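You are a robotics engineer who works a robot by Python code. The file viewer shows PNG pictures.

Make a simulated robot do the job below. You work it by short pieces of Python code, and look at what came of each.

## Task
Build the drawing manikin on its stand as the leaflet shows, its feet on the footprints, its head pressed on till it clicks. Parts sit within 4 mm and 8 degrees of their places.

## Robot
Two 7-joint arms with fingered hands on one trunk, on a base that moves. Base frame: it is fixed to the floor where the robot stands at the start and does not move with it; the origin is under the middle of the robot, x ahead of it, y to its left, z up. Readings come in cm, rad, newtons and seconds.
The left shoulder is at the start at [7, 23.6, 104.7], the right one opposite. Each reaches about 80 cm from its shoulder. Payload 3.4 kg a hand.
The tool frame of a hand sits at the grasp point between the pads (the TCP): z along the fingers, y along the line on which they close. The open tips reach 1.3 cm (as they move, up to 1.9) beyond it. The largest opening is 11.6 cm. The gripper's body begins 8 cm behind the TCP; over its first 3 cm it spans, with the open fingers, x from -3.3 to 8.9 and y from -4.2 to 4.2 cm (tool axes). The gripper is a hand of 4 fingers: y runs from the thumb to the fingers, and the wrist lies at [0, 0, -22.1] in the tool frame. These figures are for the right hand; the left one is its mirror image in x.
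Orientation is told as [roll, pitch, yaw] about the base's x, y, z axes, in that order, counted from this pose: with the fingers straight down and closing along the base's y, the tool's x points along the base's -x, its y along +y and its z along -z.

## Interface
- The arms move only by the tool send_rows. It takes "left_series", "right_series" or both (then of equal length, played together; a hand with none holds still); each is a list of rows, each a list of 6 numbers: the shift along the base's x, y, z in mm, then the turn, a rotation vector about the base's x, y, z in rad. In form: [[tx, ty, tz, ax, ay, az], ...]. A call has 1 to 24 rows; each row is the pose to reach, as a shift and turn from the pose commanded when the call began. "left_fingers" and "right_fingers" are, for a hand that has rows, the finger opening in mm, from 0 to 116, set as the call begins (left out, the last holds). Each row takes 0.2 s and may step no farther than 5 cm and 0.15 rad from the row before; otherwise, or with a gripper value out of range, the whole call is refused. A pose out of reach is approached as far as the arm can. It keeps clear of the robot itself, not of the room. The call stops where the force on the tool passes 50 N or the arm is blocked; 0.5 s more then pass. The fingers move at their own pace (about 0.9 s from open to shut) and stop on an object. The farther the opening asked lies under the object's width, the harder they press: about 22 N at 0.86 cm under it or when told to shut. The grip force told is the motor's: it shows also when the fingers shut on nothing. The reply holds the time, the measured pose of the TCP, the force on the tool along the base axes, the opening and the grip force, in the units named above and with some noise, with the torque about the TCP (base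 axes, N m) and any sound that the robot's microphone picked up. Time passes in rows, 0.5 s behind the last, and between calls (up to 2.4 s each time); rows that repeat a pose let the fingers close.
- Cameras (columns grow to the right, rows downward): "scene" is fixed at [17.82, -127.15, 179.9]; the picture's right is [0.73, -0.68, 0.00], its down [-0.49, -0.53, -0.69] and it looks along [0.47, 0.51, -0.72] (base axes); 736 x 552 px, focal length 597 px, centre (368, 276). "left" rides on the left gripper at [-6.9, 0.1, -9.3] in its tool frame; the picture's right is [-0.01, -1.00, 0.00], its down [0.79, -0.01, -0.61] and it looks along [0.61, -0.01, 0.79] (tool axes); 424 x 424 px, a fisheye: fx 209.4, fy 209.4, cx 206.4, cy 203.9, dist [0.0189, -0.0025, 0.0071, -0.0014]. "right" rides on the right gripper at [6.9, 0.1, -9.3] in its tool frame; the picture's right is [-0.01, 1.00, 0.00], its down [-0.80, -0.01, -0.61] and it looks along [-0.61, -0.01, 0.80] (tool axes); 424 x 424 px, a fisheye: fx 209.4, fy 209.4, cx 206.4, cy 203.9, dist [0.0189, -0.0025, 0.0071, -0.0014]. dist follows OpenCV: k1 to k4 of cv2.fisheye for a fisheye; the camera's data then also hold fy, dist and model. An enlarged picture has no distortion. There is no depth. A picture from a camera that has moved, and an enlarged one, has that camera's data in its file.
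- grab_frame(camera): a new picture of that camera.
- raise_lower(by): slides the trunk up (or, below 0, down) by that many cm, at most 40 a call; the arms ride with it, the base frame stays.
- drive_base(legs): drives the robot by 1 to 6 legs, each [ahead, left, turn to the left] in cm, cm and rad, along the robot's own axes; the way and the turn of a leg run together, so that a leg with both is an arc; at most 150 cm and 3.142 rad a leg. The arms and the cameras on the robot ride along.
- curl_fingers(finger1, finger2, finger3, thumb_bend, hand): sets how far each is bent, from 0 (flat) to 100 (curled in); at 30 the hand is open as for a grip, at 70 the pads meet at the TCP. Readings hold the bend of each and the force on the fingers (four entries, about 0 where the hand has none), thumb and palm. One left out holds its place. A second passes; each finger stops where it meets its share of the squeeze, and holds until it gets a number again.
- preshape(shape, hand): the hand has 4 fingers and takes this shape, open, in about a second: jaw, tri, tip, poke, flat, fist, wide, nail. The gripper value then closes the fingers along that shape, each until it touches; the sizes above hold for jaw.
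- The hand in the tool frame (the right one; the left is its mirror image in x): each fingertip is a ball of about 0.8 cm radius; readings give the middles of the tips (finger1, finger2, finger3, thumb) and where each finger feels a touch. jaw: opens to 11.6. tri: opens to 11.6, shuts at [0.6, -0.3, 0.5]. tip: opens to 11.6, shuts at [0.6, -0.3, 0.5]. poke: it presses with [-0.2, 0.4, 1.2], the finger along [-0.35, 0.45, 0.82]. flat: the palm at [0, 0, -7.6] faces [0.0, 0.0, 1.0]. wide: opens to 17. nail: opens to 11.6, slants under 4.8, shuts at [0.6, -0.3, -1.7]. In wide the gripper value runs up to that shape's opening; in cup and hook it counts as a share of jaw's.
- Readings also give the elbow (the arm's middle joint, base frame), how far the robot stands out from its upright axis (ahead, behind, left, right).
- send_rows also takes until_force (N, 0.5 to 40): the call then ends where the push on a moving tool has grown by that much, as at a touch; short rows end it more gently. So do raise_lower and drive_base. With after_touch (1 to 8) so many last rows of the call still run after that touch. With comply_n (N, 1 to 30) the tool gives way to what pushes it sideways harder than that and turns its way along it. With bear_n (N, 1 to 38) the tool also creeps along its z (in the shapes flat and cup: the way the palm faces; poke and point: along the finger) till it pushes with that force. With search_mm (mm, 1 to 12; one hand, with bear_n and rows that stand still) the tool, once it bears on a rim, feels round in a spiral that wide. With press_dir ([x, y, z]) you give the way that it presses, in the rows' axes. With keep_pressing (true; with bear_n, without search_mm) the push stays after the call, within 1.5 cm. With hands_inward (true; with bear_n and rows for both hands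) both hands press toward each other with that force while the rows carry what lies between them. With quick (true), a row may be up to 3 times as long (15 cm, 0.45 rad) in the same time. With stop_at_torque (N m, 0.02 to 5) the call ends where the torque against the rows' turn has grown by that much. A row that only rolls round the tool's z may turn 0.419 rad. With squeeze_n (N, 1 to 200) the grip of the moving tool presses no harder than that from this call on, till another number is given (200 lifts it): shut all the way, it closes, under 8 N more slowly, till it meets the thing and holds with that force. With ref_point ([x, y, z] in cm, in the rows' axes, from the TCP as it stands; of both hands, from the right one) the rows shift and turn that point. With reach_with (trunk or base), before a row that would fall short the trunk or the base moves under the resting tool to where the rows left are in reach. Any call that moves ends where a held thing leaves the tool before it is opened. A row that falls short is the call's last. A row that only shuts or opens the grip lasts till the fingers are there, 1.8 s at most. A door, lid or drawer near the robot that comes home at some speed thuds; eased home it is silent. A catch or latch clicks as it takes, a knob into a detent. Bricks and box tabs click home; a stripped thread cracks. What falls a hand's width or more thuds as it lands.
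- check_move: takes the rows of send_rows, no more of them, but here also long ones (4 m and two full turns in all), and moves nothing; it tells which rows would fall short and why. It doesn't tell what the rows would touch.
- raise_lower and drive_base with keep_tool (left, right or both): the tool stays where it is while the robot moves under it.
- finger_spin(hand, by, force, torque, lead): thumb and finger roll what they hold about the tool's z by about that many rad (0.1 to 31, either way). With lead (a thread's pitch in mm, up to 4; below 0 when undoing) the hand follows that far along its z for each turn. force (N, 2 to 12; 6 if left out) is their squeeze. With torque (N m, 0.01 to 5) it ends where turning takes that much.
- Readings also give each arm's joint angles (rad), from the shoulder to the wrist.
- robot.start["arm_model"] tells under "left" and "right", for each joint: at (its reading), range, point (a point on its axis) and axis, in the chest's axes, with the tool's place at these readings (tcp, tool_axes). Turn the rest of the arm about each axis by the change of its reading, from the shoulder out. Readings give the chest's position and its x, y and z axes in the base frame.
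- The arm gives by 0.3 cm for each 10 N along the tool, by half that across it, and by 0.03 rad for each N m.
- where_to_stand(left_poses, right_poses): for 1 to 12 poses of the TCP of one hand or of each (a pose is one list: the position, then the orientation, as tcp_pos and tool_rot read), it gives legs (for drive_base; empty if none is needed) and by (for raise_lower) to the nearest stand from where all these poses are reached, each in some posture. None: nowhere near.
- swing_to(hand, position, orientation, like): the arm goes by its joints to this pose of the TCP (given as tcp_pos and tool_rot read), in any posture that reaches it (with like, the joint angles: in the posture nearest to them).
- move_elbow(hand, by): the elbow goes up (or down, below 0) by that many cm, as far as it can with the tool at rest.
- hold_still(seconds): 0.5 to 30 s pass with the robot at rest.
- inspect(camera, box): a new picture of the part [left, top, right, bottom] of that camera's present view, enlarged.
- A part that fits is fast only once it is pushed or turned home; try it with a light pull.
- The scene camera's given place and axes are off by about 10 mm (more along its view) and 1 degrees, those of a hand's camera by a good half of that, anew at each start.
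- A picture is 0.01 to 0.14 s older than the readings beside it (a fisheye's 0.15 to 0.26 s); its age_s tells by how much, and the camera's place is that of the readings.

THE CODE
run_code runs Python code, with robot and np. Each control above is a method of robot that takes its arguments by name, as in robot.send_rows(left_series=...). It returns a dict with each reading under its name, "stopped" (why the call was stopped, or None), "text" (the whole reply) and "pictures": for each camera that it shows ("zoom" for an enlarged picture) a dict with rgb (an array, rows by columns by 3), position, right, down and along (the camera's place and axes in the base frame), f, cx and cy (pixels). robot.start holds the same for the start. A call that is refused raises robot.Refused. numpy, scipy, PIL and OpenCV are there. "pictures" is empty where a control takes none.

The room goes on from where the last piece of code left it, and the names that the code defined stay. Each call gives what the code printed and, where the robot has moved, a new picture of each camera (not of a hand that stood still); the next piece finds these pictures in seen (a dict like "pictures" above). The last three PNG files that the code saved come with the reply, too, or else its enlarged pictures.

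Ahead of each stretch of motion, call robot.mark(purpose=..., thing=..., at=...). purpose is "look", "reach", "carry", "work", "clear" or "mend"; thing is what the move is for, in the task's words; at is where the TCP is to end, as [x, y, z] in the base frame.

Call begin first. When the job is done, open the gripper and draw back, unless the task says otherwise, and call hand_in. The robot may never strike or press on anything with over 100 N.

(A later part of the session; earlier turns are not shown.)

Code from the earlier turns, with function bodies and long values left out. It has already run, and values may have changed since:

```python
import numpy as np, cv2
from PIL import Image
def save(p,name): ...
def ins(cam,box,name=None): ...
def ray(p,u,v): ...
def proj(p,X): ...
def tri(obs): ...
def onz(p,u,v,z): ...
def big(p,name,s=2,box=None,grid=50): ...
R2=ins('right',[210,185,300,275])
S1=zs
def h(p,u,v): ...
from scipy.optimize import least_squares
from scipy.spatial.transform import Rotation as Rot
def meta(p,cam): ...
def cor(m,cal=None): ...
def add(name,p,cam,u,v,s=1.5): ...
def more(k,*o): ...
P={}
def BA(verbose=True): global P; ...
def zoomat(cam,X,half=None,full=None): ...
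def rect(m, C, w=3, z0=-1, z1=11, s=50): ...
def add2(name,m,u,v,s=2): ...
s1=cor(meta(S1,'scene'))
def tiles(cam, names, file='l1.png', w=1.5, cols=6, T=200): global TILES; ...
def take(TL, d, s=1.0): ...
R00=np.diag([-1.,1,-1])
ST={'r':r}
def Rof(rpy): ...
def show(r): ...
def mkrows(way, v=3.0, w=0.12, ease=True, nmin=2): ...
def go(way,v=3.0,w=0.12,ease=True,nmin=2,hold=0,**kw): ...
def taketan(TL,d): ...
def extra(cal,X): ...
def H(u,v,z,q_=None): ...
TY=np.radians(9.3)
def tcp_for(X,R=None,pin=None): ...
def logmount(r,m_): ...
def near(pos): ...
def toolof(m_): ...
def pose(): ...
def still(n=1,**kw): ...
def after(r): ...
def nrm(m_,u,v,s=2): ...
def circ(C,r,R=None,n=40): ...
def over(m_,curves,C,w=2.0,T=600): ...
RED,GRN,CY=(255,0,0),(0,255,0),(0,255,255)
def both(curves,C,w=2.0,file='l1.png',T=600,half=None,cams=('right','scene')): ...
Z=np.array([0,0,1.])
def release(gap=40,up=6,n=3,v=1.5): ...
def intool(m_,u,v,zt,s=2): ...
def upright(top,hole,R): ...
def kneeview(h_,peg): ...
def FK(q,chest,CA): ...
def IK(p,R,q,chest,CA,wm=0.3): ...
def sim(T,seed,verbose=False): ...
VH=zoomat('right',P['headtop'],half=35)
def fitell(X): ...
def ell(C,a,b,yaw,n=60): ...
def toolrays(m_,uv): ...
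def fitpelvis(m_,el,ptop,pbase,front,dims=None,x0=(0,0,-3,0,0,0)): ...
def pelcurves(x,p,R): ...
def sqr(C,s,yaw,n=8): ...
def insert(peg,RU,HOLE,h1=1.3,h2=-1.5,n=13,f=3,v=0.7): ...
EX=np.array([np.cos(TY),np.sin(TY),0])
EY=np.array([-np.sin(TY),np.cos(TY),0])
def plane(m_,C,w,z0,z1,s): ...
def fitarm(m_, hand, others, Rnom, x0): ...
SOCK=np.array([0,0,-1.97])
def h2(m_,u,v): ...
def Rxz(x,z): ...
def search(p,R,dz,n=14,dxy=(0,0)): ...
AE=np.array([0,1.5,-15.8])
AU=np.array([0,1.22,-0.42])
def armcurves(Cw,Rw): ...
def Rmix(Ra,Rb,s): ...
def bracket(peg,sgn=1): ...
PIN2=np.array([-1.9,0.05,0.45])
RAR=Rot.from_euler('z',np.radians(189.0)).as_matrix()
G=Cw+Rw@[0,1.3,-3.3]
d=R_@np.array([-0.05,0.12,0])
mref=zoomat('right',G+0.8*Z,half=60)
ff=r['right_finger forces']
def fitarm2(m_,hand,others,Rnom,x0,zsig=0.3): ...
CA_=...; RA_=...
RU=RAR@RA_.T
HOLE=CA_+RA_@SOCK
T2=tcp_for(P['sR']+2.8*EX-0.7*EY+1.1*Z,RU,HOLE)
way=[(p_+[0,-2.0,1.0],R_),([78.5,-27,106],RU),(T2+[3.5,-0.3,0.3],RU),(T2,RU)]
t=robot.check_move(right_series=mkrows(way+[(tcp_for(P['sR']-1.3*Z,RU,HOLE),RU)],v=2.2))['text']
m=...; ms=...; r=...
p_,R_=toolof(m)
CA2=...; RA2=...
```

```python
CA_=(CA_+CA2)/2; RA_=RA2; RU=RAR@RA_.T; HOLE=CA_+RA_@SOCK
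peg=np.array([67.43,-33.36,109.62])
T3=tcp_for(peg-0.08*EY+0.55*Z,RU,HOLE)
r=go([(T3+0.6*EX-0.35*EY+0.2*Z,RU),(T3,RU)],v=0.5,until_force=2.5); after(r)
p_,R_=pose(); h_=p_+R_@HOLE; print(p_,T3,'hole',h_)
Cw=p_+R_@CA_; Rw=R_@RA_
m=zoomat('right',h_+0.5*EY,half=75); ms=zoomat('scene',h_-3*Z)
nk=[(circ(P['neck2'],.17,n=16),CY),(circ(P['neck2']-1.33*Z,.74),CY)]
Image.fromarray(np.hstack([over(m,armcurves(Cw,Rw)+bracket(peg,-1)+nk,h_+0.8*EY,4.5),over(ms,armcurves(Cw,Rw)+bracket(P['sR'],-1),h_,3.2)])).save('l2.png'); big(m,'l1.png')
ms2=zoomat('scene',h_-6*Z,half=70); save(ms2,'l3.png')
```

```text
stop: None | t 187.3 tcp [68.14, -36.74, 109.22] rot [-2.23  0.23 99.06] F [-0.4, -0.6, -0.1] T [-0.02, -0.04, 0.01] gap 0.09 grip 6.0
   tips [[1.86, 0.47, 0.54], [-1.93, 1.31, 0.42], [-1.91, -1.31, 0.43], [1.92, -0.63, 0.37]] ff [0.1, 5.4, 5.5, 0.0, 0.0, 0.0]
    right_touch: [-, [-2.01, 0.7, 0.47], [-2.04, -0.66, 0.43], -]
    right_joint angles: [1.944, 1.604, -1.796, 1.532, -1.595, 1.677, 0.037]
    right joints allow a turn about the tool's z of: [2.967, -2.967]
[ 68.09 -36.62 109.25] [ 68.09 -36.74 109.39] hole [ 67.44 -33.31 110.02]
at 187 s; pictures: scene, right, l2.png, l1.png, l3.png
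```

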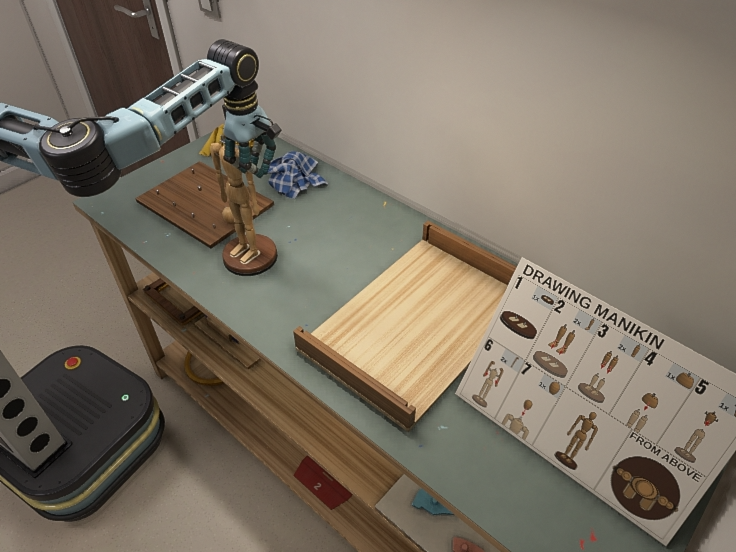

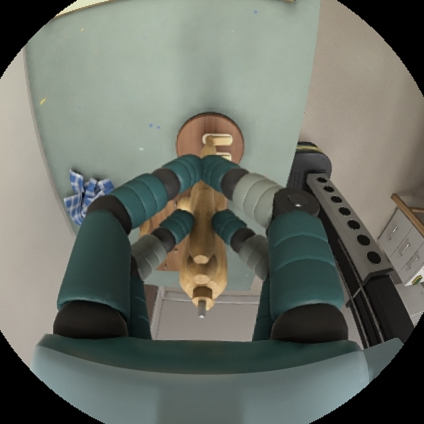

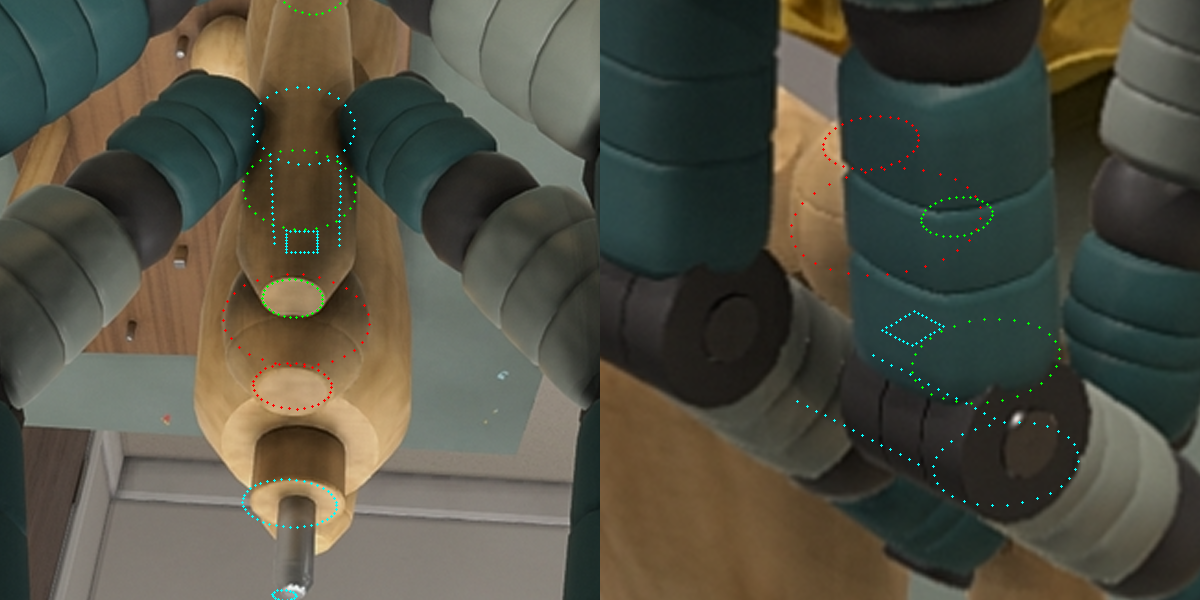

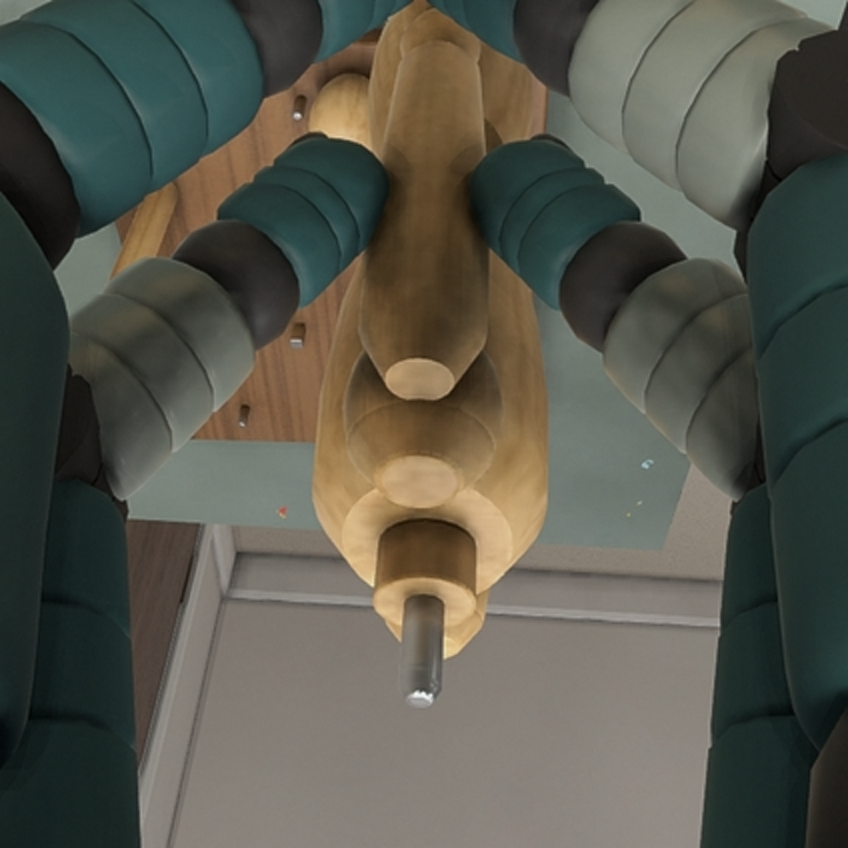

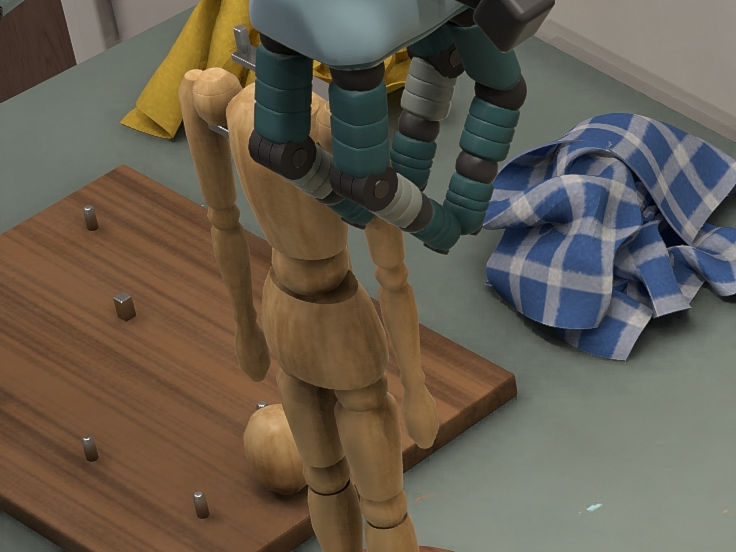

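```python
mL=zoomat('left',(Cw+P['neck2'])/2); ms=zoomat('scene',h_-3*Z)
Image.fromarray(over(mL,armcurves(Cw,Rw)[:3]+nk+[(sqr(P['sR'],.23,TY),CY)],(Cw+P['neck2'])/2,4,T=900)).save('l1.png'); big(mL,'l2.png')
Image.fromarray(over(ms,armcurves(Cw,Rw),Cw-9*Z,7,T=1000)).save('l3.png')
```

```text
at 187 s; pictures: l1.png, l2.png, l3.png
```

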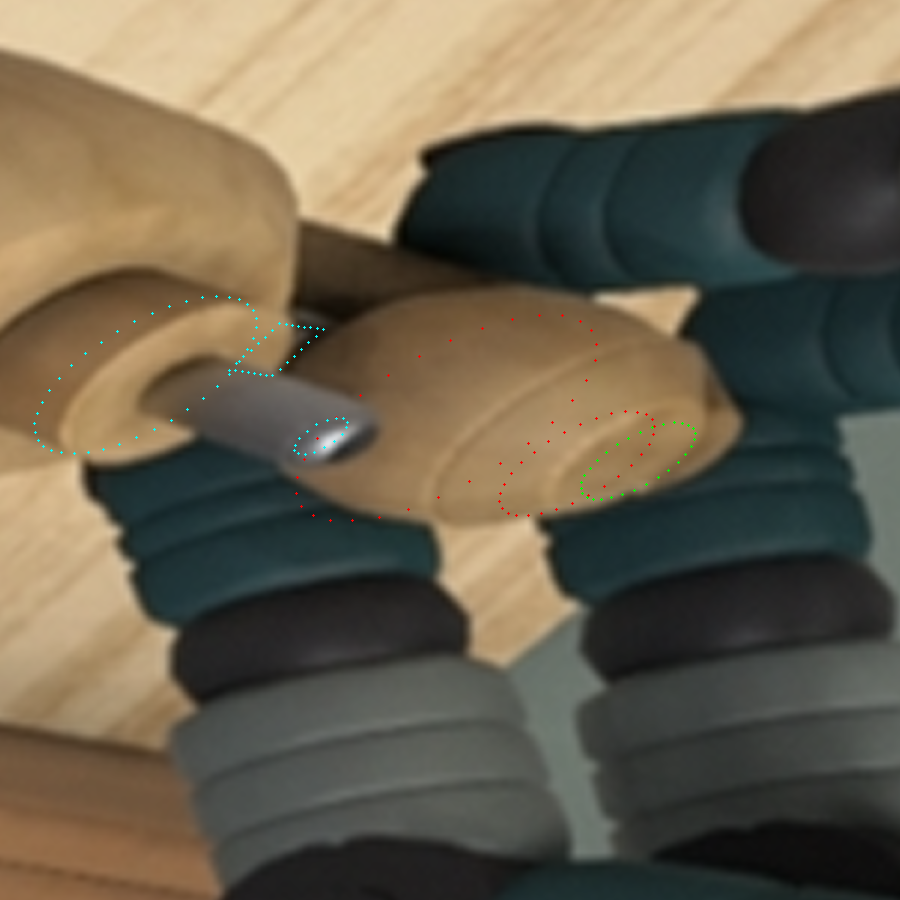

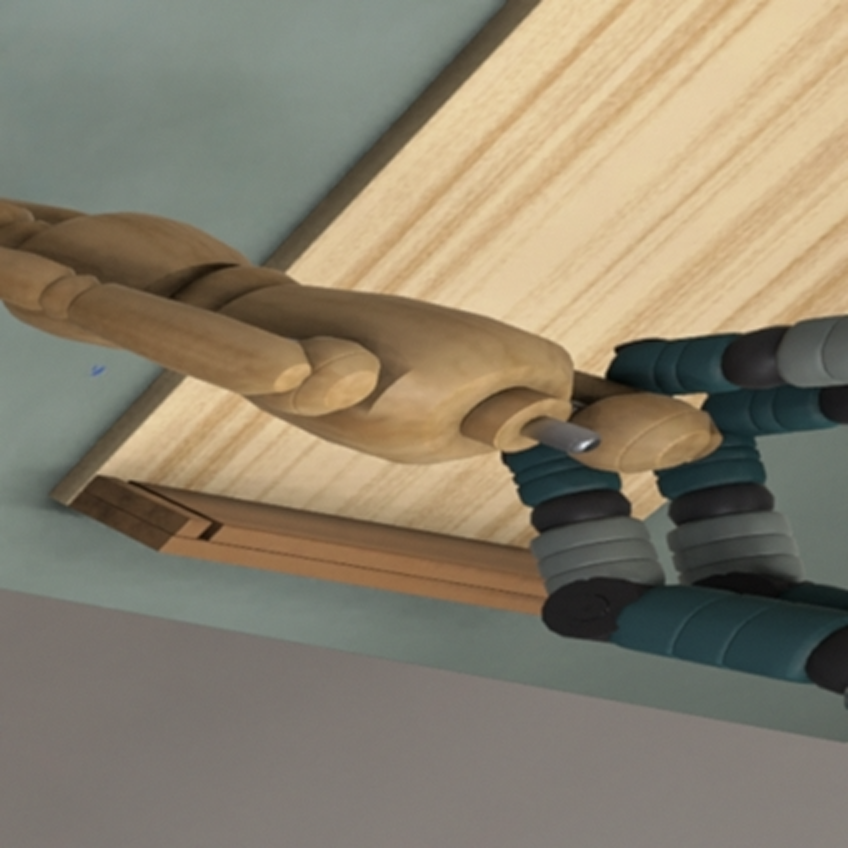

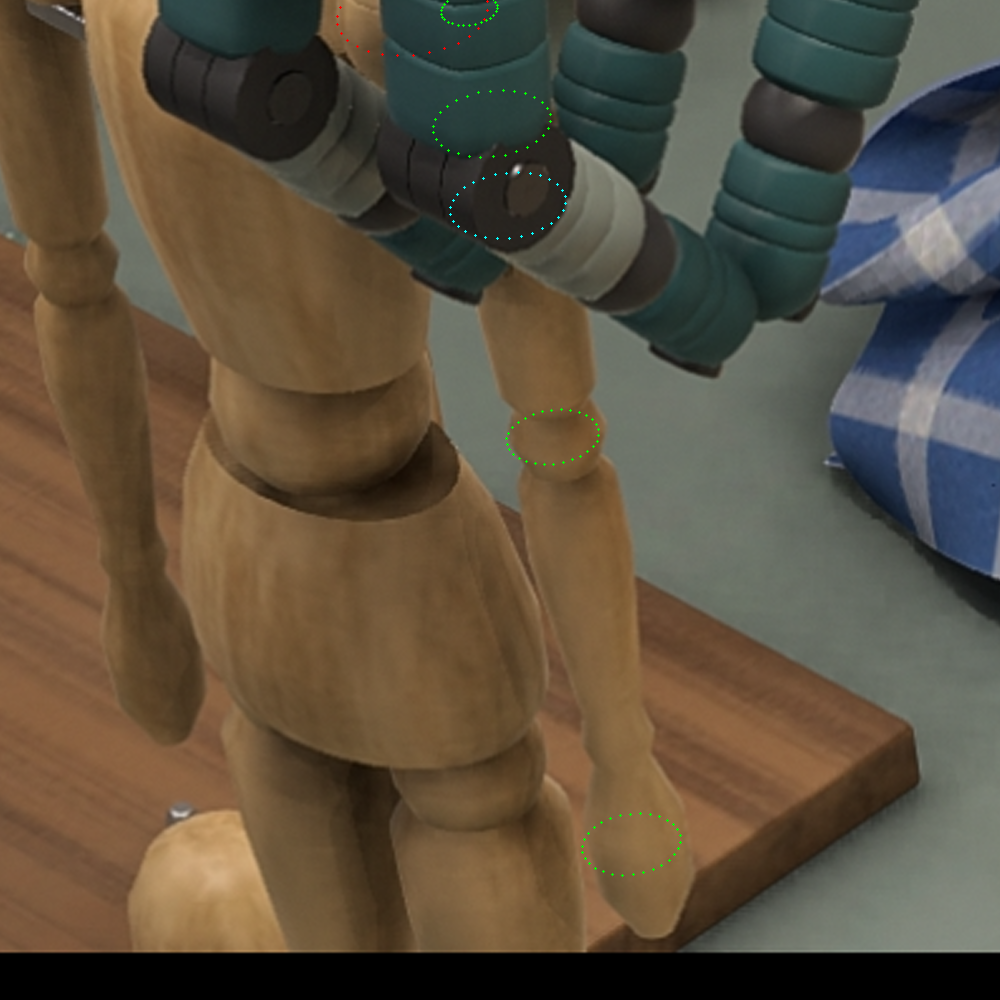

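```python
def ovpx(m_,C,w,T,X):
    q=cor(m_); u,v=proj(q,C)[0]; ppc=m_['f']/((np.array(C)-q['position'])@q['along']); k=w*ppc/(T/2)
    return (proj(q,X)[0]-[u,v])/k+T/2
def J(m_,C,w,T,X): return np.stack([(ovpx(m_,C,w,T,X+0.01*e)-ovpx(m_,C,w,T,X))/0.01 for e in np.eye(3)],1)
Cc=(Cw+P['neck2'])/2
JL=J(mL,Cc,4,900,Cw); print(JL)
# hand camera: neck seen minus predicted; the ball is seen where the model puts it
qh=cor(m); nh=np.array([422/2-.25,699/2-.25])-proj(qh,P['neck2'])[0]; JH=np.stack([(proj(qh,P['neck2']+0.01*e)[0]-proj(qh,P['neck2'])[0])/0.01 for e in np.eye(3)],1)
bh=np.array([419/2-.25,481/2-.25])-proj(qh,Cw)[0]; JB=np.stack([(proj(qh,Cw+0.01*e)[0]-proj(qh,Cw)[0])/0.01 for e in np.eye(3)],1)
JS=J(ms,Cw,3.2,600,Cw); print(nh,bh,JH,JS)
def f(x):
    dn,db=x[:3],x[3:]   # shifts of neck and ball in the hand camera's frame
    return np.r_[(JH@dn-nh)/0.7,(JB@db-bh)/0.7,(JL@(db-dn)-[25,-18])/7,(JS[0]@(db-dn)-(3-5))/4,dn/0.15,db/0.15]
s=least_squares(f,np.zeros(6)); dn,db=s.x[:3],s.x[3:]; print(dn,db,s.fun)
print('socket - peg',(h_+db)-(P['sR']+dn+[0.03,-0.015,0]))
```

```text
[[ 133.98  -77.44  138.03]
 [-100.32  -29.74   45.95]]
[ 6.08 -1.7 ] [0.17 2.42] [[-36.87  -5.13  -2.36]
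 [ -4.02  16.2   40.14]] [[ 79.03 -52.31 -14.49]
 [-35.34 -38.78 -80.17]]
[-0.15 -0.1  -0.02] [-0.01  0.02  0.05] [-0.13 -0.3  -0.01  0.28 -0.83  0.58  1.32 -0.98 -0.69 -0.14 -0.07  0.13  0.37]
socket - peg [0.01 0.12 0.48]
at 187 s; pictures: none, as the robot has not moved
```

```python
d=np.array([0.0,-0.11,0])
r=go([(p_+d-0.2*Z,R_),(p_+d-1.85*Z,R_)],v=0.15,ease=False,until_force=2.5); after(r)
p_,R_=pose(); h_=p_+R_@HOLE; print(p_,'hole',h_)
Cw=p_+R_@CA_; Rw=R_@RA_
m=zoomat('right',h_+0.5*EY,half=75); ms=zoomat('scene',h_-6*Z,half=70); mL=zoomat('left',(Cw+P['neck2'])/2)
Image.fromarray(np.hstack([over(m,armcurves(Cw,Rw)+nk,h_+0.8*EY,4.5),over(ms,armcurves(Cw,Rw),h_-6*Z,8)])).save('l2.png'); big(mL,'l1.png')
```

```text
stop: None | t 190.2 tcp [68.16, -36.85, 107.51] rot [-2.06  0.   98.78] F [0.1, -0.7, 0.9] T [0.03, 0.04, 0.01] gap 0.09 grip 5.9
   tips [[1.86, 0.47, 0.54], [-1.93, 1.31, 0.42], [-1.91, -1.31, 0.43], [1.92, -0.63, 0.37]] ff [0.0, 5.5, 5.6, 0.0, 0.1, 0.0]
    right_touch: [-, [-2.0, 0.72, 0.54], [-2.01, -0.73, 0.49], -]
    right_joint angles: [1.911, 1.609, -1.815, 1.534, -1.592, 1.628, 0.042]
    right joints allow a turn about the tool's z of: [2.967, -2.967]
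[ 68.   -36.82 107.44] hole [ 67.35 -33.52 108.21]
at 190 s; pictures: scene, right, l2.png, l1.png
```

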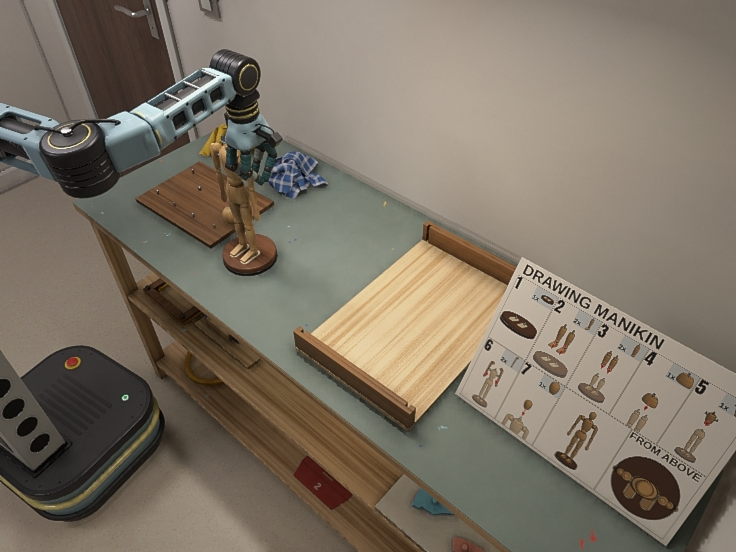

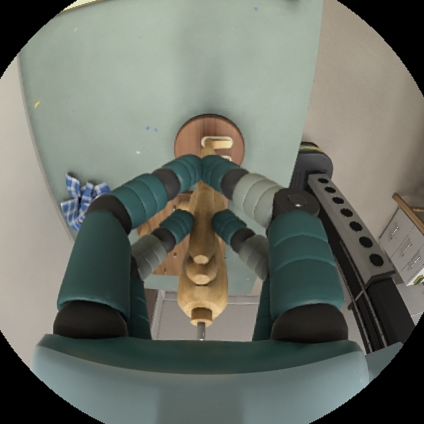

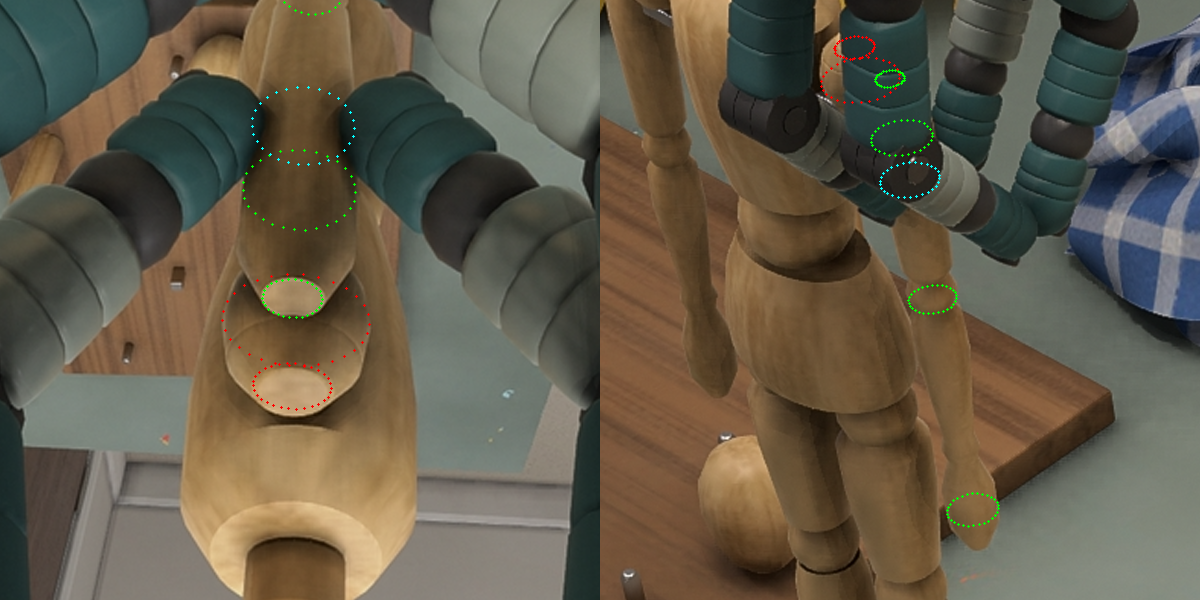

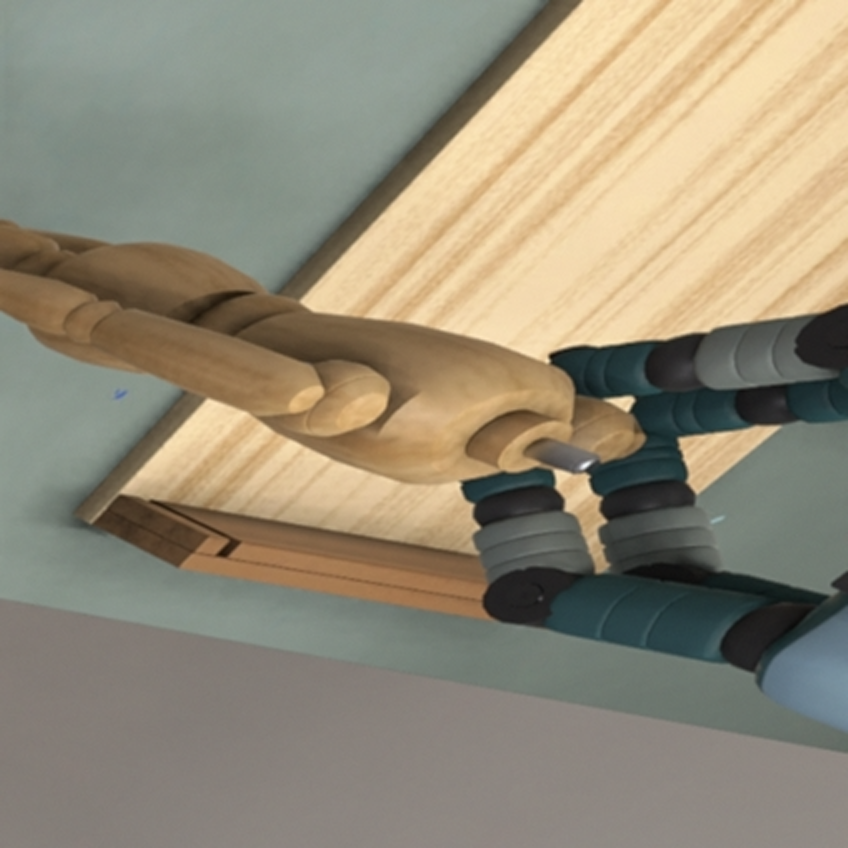

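```python
robot.mark(purpose='clear',thing='second arm',at=(p_-1.5*EY+8*Z).tolist())
rows=[[0]*6]*3+mkrows([(p_-1.5*EY+3*Z,R_),(p_-1.5*EY+8*Z,R_)],v=1.5)
r=robot.send_rows(right_series=rows,right_fingers=40); ST['r']=r; show(r); after(r)
mA=zoomat('right',P['sR']+1.0*EY,half=55); big(mA,'l1.png')
ms=zoomat('scene',P['neck2']-9*Z,half=75); save(ms,'l2.png')
ch=np.array(r['chest position']); CA=np.array(r['chest axes']).T
for qq in ([1.716,0.918,-2.171,1.607,-1.494,1.079,1.073],[1.567,0.845,-1.883,1.061,-1.417,1.29,0.305],[1.576,0.628,-2.084,1.396,-1.473,1.065,0.85],r['right_joint angles']):
    a=FK(qq,ch,CA); print(a[0],'elbow',a[2][3],a[2][4],'wrist',a[2][5])
q=cor(VH); print('head',tri([h2(meta(R2,'right'),131,428),(s1,338,184)]))
Image.fromarray(np.hstack([over(VH,[],[70.4,-17,84],3),rect(dict(meta(S1,'scene'),rgb=np.asarray(S1['rgb']).astype(np.uint8)),[70.4,-17,81.4],w=3,z0=-2,z1=6,s=75)[:600]])).save('l3.png')
```

```text
stop: None | t 193.5 tcp [68.39, -38.39, 115.41] rot [-2.06  0.   98.66] F [-0.7, -1.2, -0.3] T [0.02, -0.03, -0.02] gap 4.03 grip 0.1
   tips [[1.89, 2.84, 0.54], [-1.92, 2.76, 0.42], [-1.94, -2.78, 0.47], [1.93, -2.74, 0.35]] ff [0.0, 0.0, 0.0, 0.0, 0.1, 0.0]
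    right_joint angles: [1.988, 1.545, -1.665, 1.414, -1.613, 1.854, -0.021]
    right joints allow a turn about the tool's z of: [2.967, -2.967]
[69.96 -8.99 91.92] elbow [ 51.05 -28.62 128.01] [ 58.64 -23.5  123.69] wrist [ 69.83  -9.08 114.06]
[ 79.84 -15.97  96.03] elbow [ 52.21 -26.6  125.98] [ 61.95 -24.9  123.77] wrist [ 79.71 -16.02 118.16]
[71.07 -0.03 89.22] elbow [ 54.28 -21.26 125.66] [ 61.31 -15.44 121.26] wrist [ 70.95  -0.11 111.36]
[ 68.07 -38.36 115.44] elbow [ 38.28 -39.37 128.12] [ 47.83 -41.02 131.07] wrist [ 67.25 -38.48 137.57]
head (array([ 71.  , -16.57,  82.87]), [0.16, 0.16])
at 193 s; pictures: scene, right, l1.png, l2.png, l3.png
```

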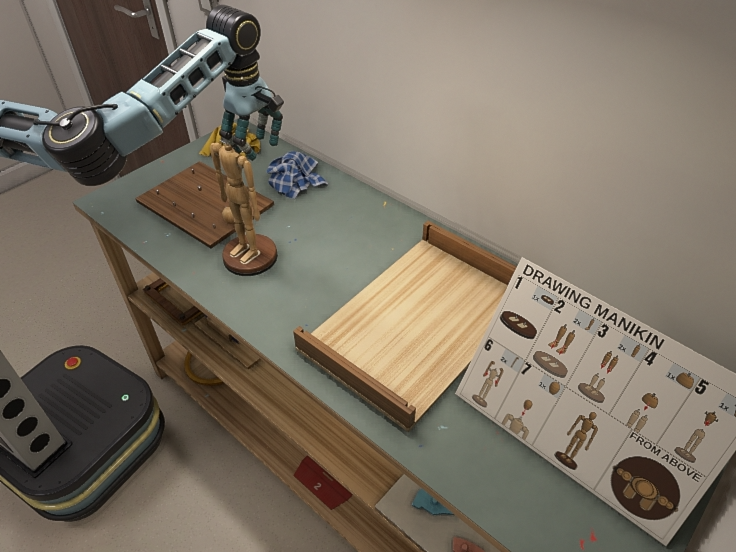

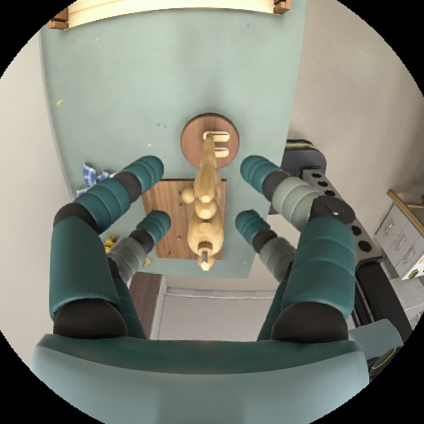

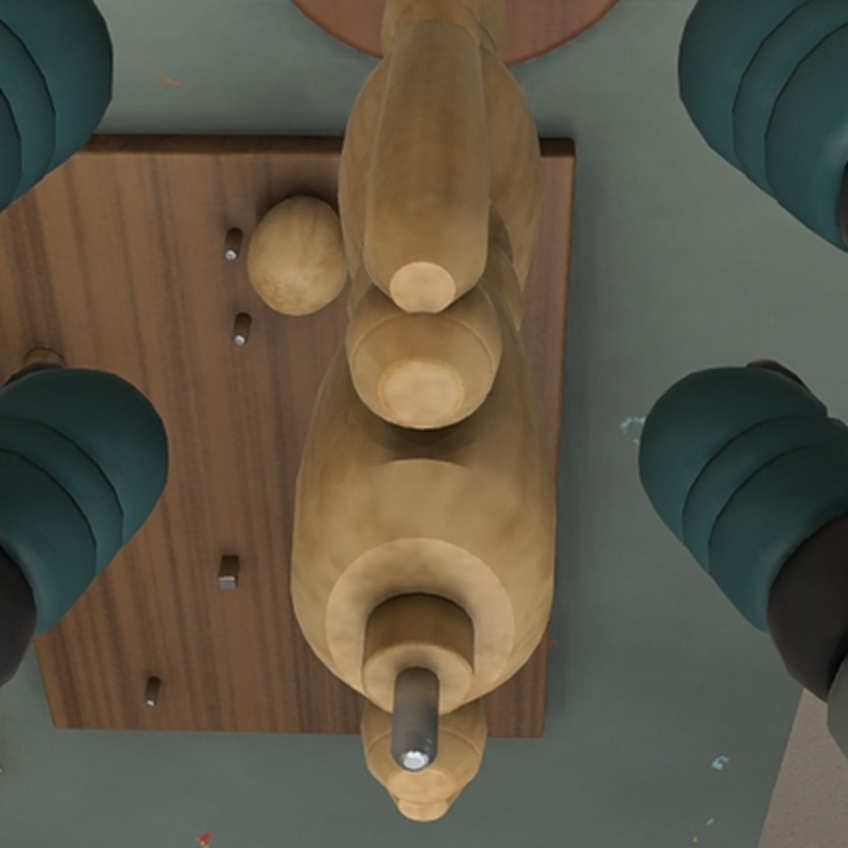

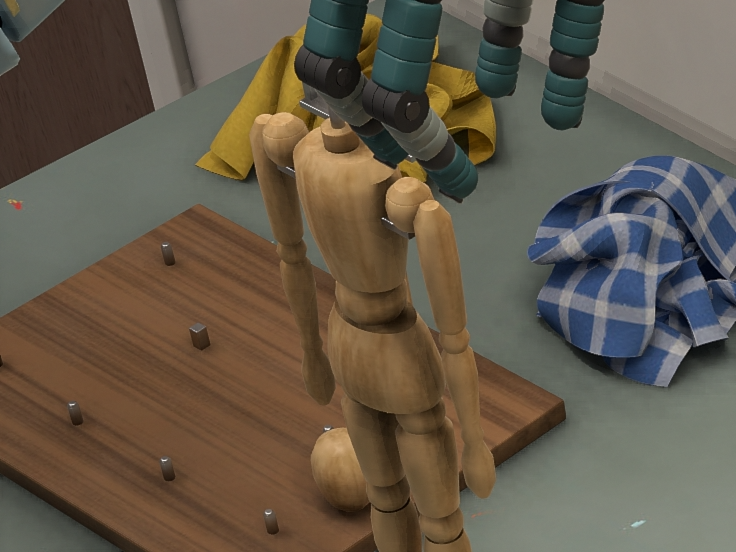

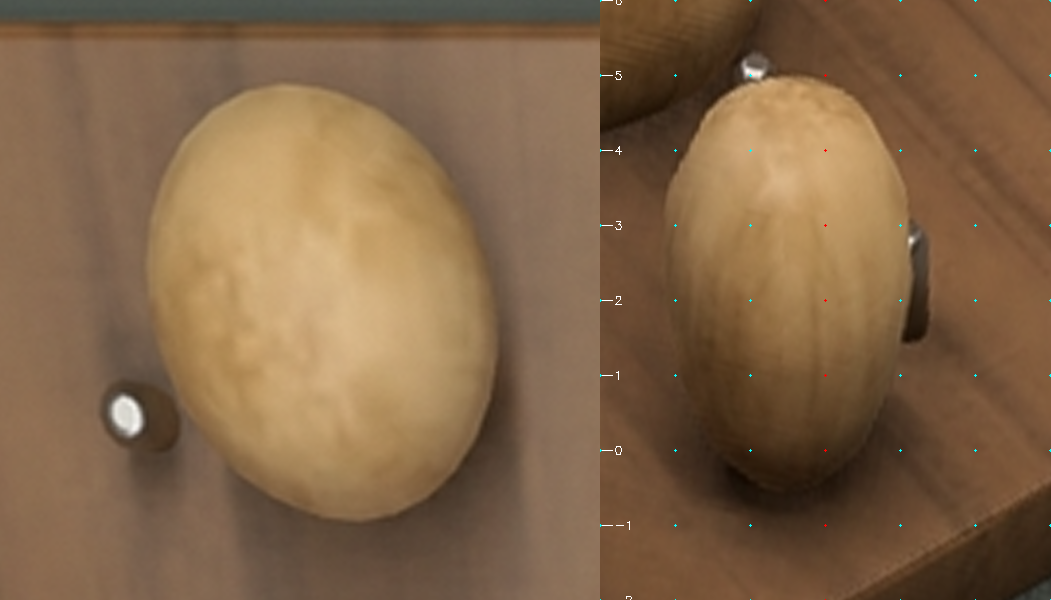

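```python
fitarm2(mA,dict(B=(421,393),U=(422,287),ball=[(346,350),(502,350)]),[(ms,np.zeros(3),408,185),(ms,AU,431,206),(ms,AE,484,496)],RAR,P['sR']+0.7*Z)
print('neck',H(415,760,112.84,cor(mA)),P['neck2'])
def ovinv(m_,C,w,T,x,y):
    q=cor(m_); u,v=proj(q,C)[0]; ppc=m_['f']/((np.array(C)-q['position'])@q['along']); k=w*ppc/(T/2); return (q,u+(x-T/2)*k,v+(y-T/2)*k)
HC,e=tri([ovinv(VH,[70.4,-17,84],3,600,322,303),(cor(meta(S1,'scene')),338,186),h2(mA,299,255)]); print(HC,e)
HG=np.array([HC[0],HC[1],81.42+2.45])
la=np.radians(22); RH=Rxz(-EY,-np.cos(la)*Z-np.sin(la)*EY)
T1=tcp_for(HG,RH,PIN2); p0,R0_=pose(); print(T1)
robot.mark(purpose='reach',thing='head',at=T1.tolist())
way=[(p0+[0.3,3,2.2],R0_),([69.5,-20,117],Rmix(R0_,RH,0.3)),([69.8,-13.5,110],Rmix(R0_,RH,0.8)),(T1+[0,3,15],RH),(T1-8*RH[:,2],RH)]
t=robot.check_move(right_series=mkrows(way+[(T1,RH)]))['text']; print(t)
if t.startswith('every'):
    r=go(way,v=2.7,right_fingers=52); after(r); print(pose()[0])
    a=FK(r['right_joint angles'],ch,CA); print('elbow',a[2][3],a[2][4],'wrist',a[2][5])
    m=zoomat('right',HG,half=40); big(m,'l1.png')
```

```text
C [ 67.54 -33.49 110.46] rot [-0.34  0.38 -0.09] offs [-0.07 -0.08 -0.13] maxres 1.8 in tool [-4.89  0.29  5.05]
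neck [ 66.9  -29.42 112.84] [ 66.94 -29.43 112.84]
[ 70.   -16.92  83.95] [0.21, 0.2, 0.15]
[ 70.31 -18.48  85.  ]
every row is in reach
right fingertips at the last pose, as now bent (base frame): [[67.8, -20.8, 85.2], [67.2, -17.3, 83.8], [72.7, -16.4, 83.7], [73.3, -19.9, 85.2]]
stop: None | t 198.1 tcp [69.86, -15.06, 92.51] rot [ 0.29 22.06 99.47] F [-0.7, 0.1, -0.4] T [0.01, 0.01, 0.02] gap 5.18 grip 0.1
   tips [[1.91, 3.47, 0.54], [-1.95, 3.37, 0.45], [-1.83, -3.41, 0.38], [1.88, -3.36, 0.4]] ff [0.1, 0.0, 0.0, 0.0, 0.1, 0.1]
    right_joint angles: [1.588, 0.925, -2.033, 1.653, -1.857, 1.421, 0.915]
    right joints allow a turn about the tool's z of: [2.094, -3.84]
[ 69.71 -15.29  92.29]
elbow [ 51.05 -28.63 125.97] [ 58.17 -22.83 121.71] wrist [ 68.21  -7.17 112.78]
at 198 s; pictures: scene, right, l1.png
```

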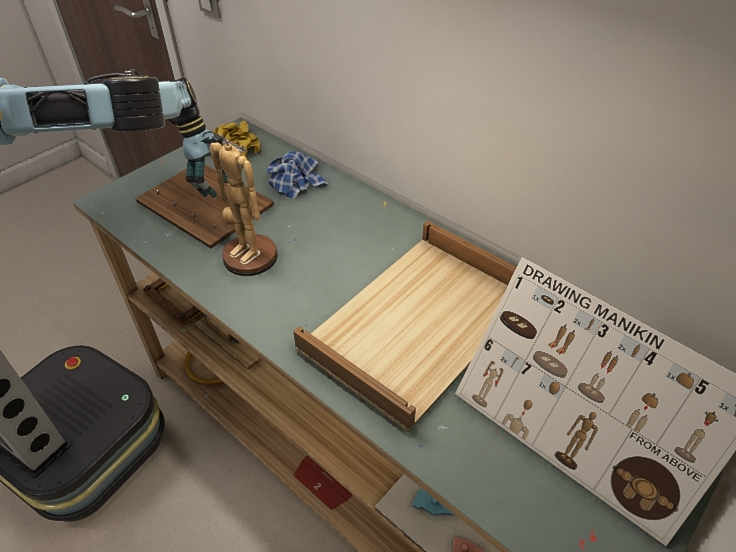

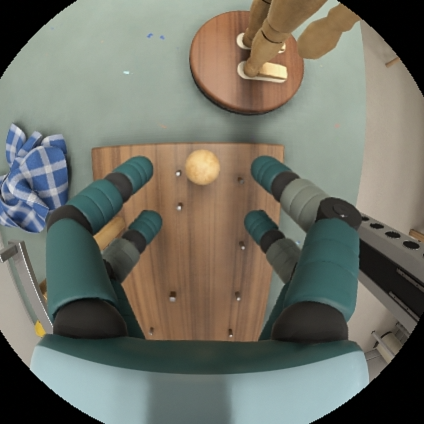

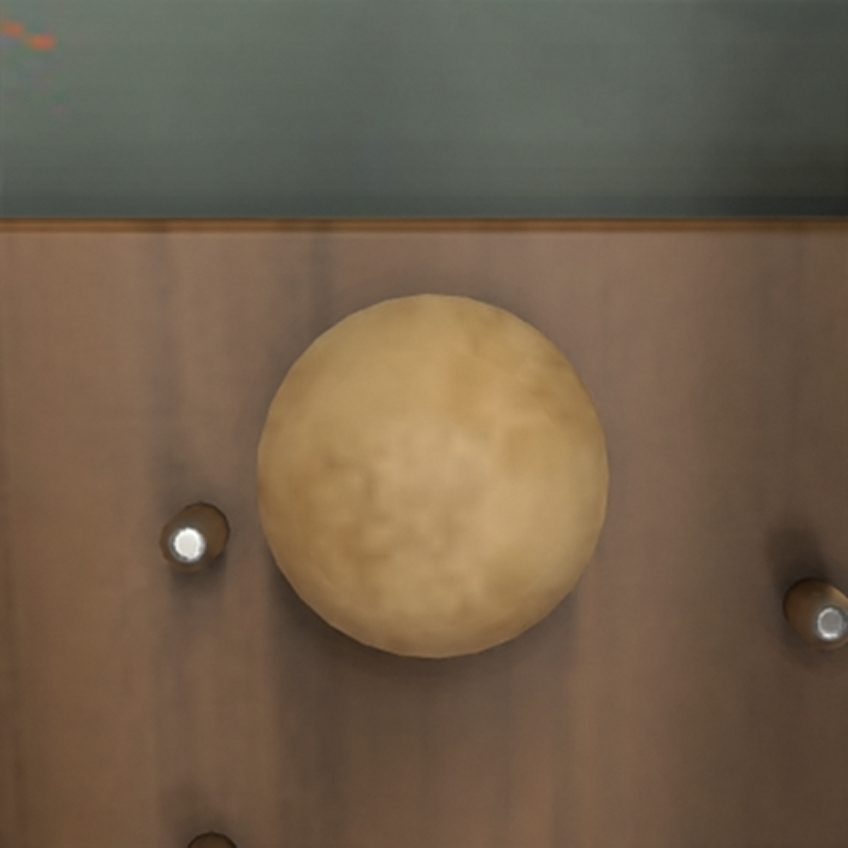

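```python
q=cor(m); hc=H(433,475,83.97,q); print(hc,np.linalg.norm(H(257,478,83.97,q)-H(609,476,83.97,q)),'peg3',H(187,543,82.7,q),P['peg3'])
HG=hc.copy(); T1=tcp_for(HG,RH,PIN2)
r=go([(T1-4*RH[:,2],RH),(T1,RH)],v=1.3,until_force=3); after(r); p_,R_=pose(); print(p_,T1)
m0=zoomat('right',HG,half=50); big(m0,'l1.png')
ms=zoomat('scene',HG); big(ms,'l2.png',box=(200,130,540,420),s=3)
```

```text
[ 69.89 -16.65  83.97] 3.2974138577764234 peg3 [ 72.22 -15.48  82.7 ] [ 72.42 -15.58  82.7 ]
stop: None | t 201.7 tcp [70.16, -18.35, 85.09] rot [ 0.23 22.   99.47] F [0.1, 0.1, 0.0] T [-0.02, 0.04, 0.05] gap 5.18 grip 0.0
   tips [[1.91, 3.47, 0.54], [-1.95, 3.37, 0.45], [-1.83, -3.41, 0.38], [1.88, -3.36, 0.4]] ff [0.0, 0.0, 0.1, 0.1, 0.1, 0.1]
    right_joint angles: [1.433, 0.897, -2.065, 1.494, -1.92, 1.244, 0.876]
    right joints allow a turn about the tool's z of: [2.094, -3.84]
[ 70.2  -18.4   85.22] [ 70.19 -18.22  85.1 ]
at 202 s; pictures: scene, right, l1.png, l2.png
```

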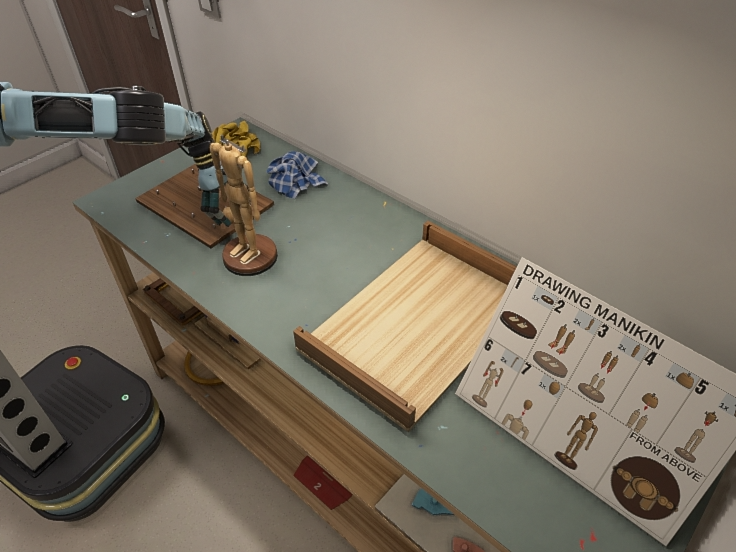

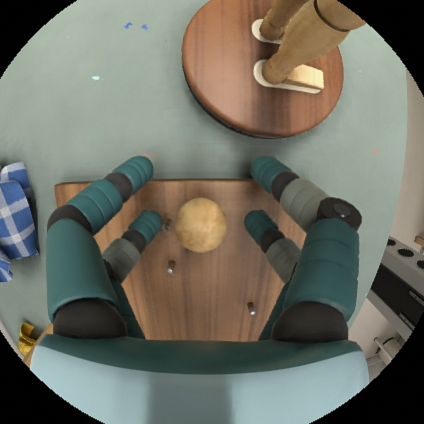

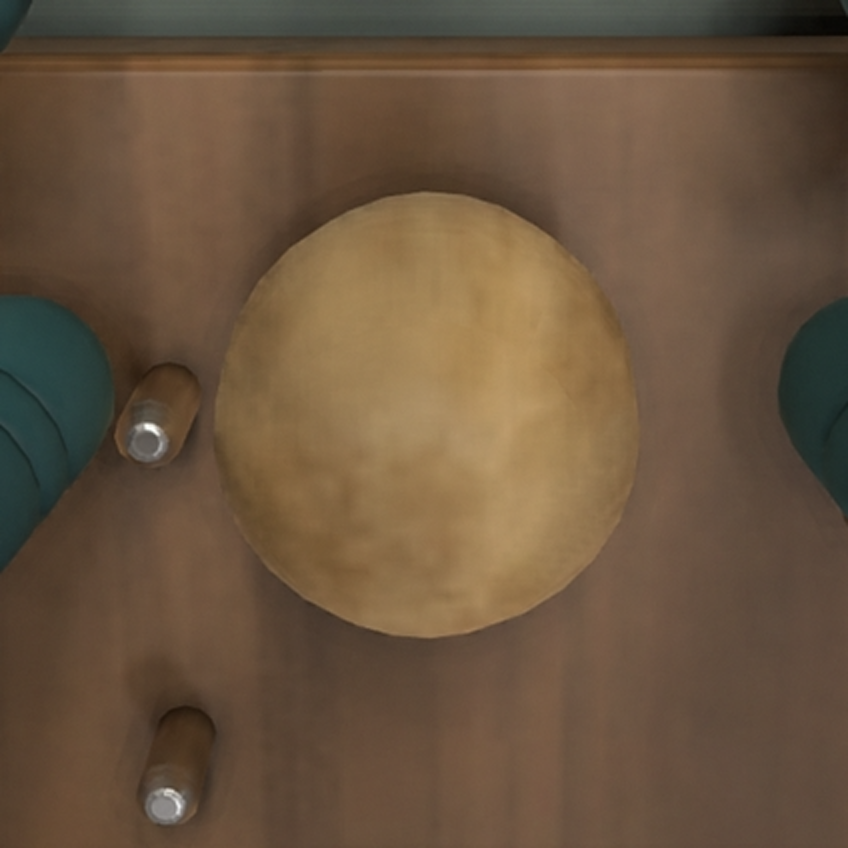

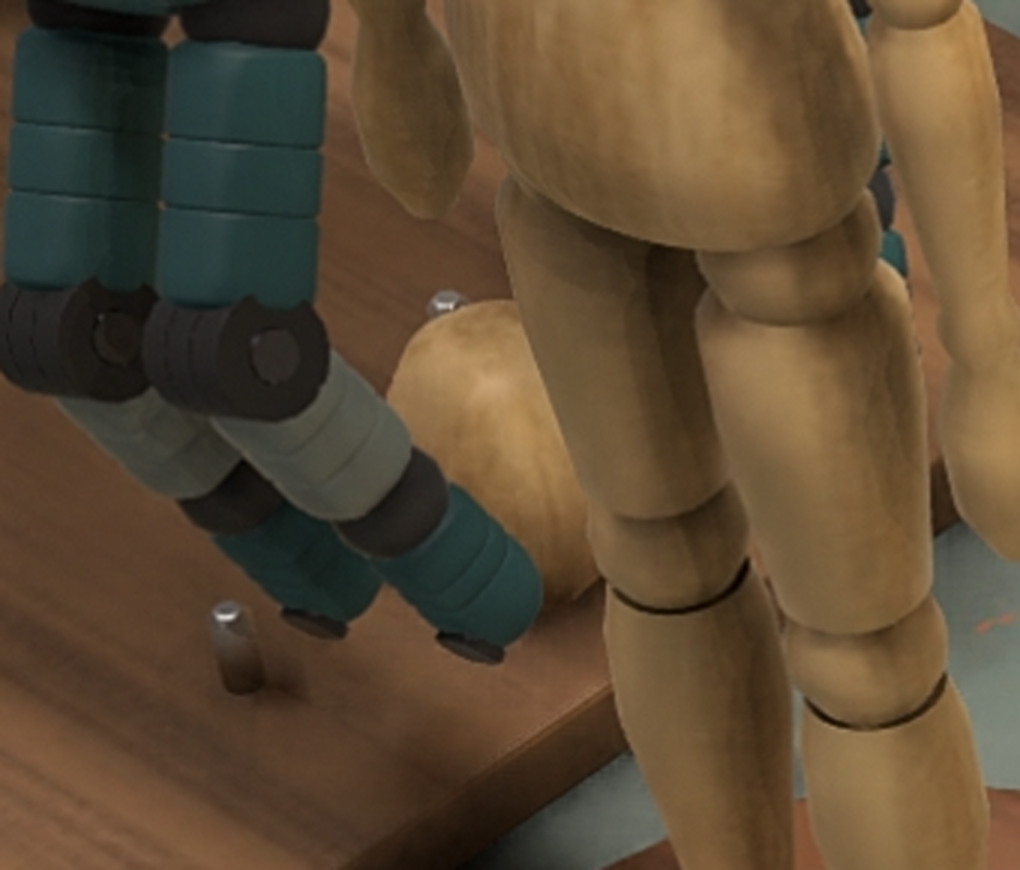

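```python
q=cor(m0); hc=H(427,426,83.97,q); pinw=p_+R_@np.array([-1.89,0.06,0.42]); print(hc,pinw,H(446,393,pinw[2],q))
d=hc-H(446,393,pinw[2],q); d[2]=-0.05; print(d)
r=go([(p_+d,R_)],hold=7,right_fingers=0,squeeze_n=7); after(r); p_,R_=pose(); print(p_)
mref=zoomat('right',HG,half=50); big(mref,'l1.png')
```

```text
[ 69.89 -16.53  83.97] [ 69.88 -16.84  84.12] [ 69.79 -16.88  84.12]
[ 0.1   0.36 -0.05]
stop: None | t 204.0 tcp [70.34, -18.09, 85.14] rot [ 0.11 22.   99.35] F [0.2, -0.5, -0.3] T [-0.01, -0.03, -0.03] gap 0.99 grip 7.3
   tips [[1.9, 0.56, 0.4], [-1.92, 2.09, 0.51], [-1.93, -2.2, 0.41], [1.9, -0.68, 0.39]] ff [0.1, 4.5, 4.4, 0.1, 0.0, 0.0]
    right_mean force: [0.11, 0.05, 0.26]
    right_touch: [-, [-1.76, 1.67, 0.55], [-1.83, -1.62, 0.56], -]
    right_joint angles: [1.429, 0.885, -2.061, 1.487, -1.918, 1.248, 0.88]
    right joints allow a turn about the tool's z of: [2.094, -3.84]
[ 70.31 -17.94  85.08]
at 204 s; pictures: scene, right, l1.png
```

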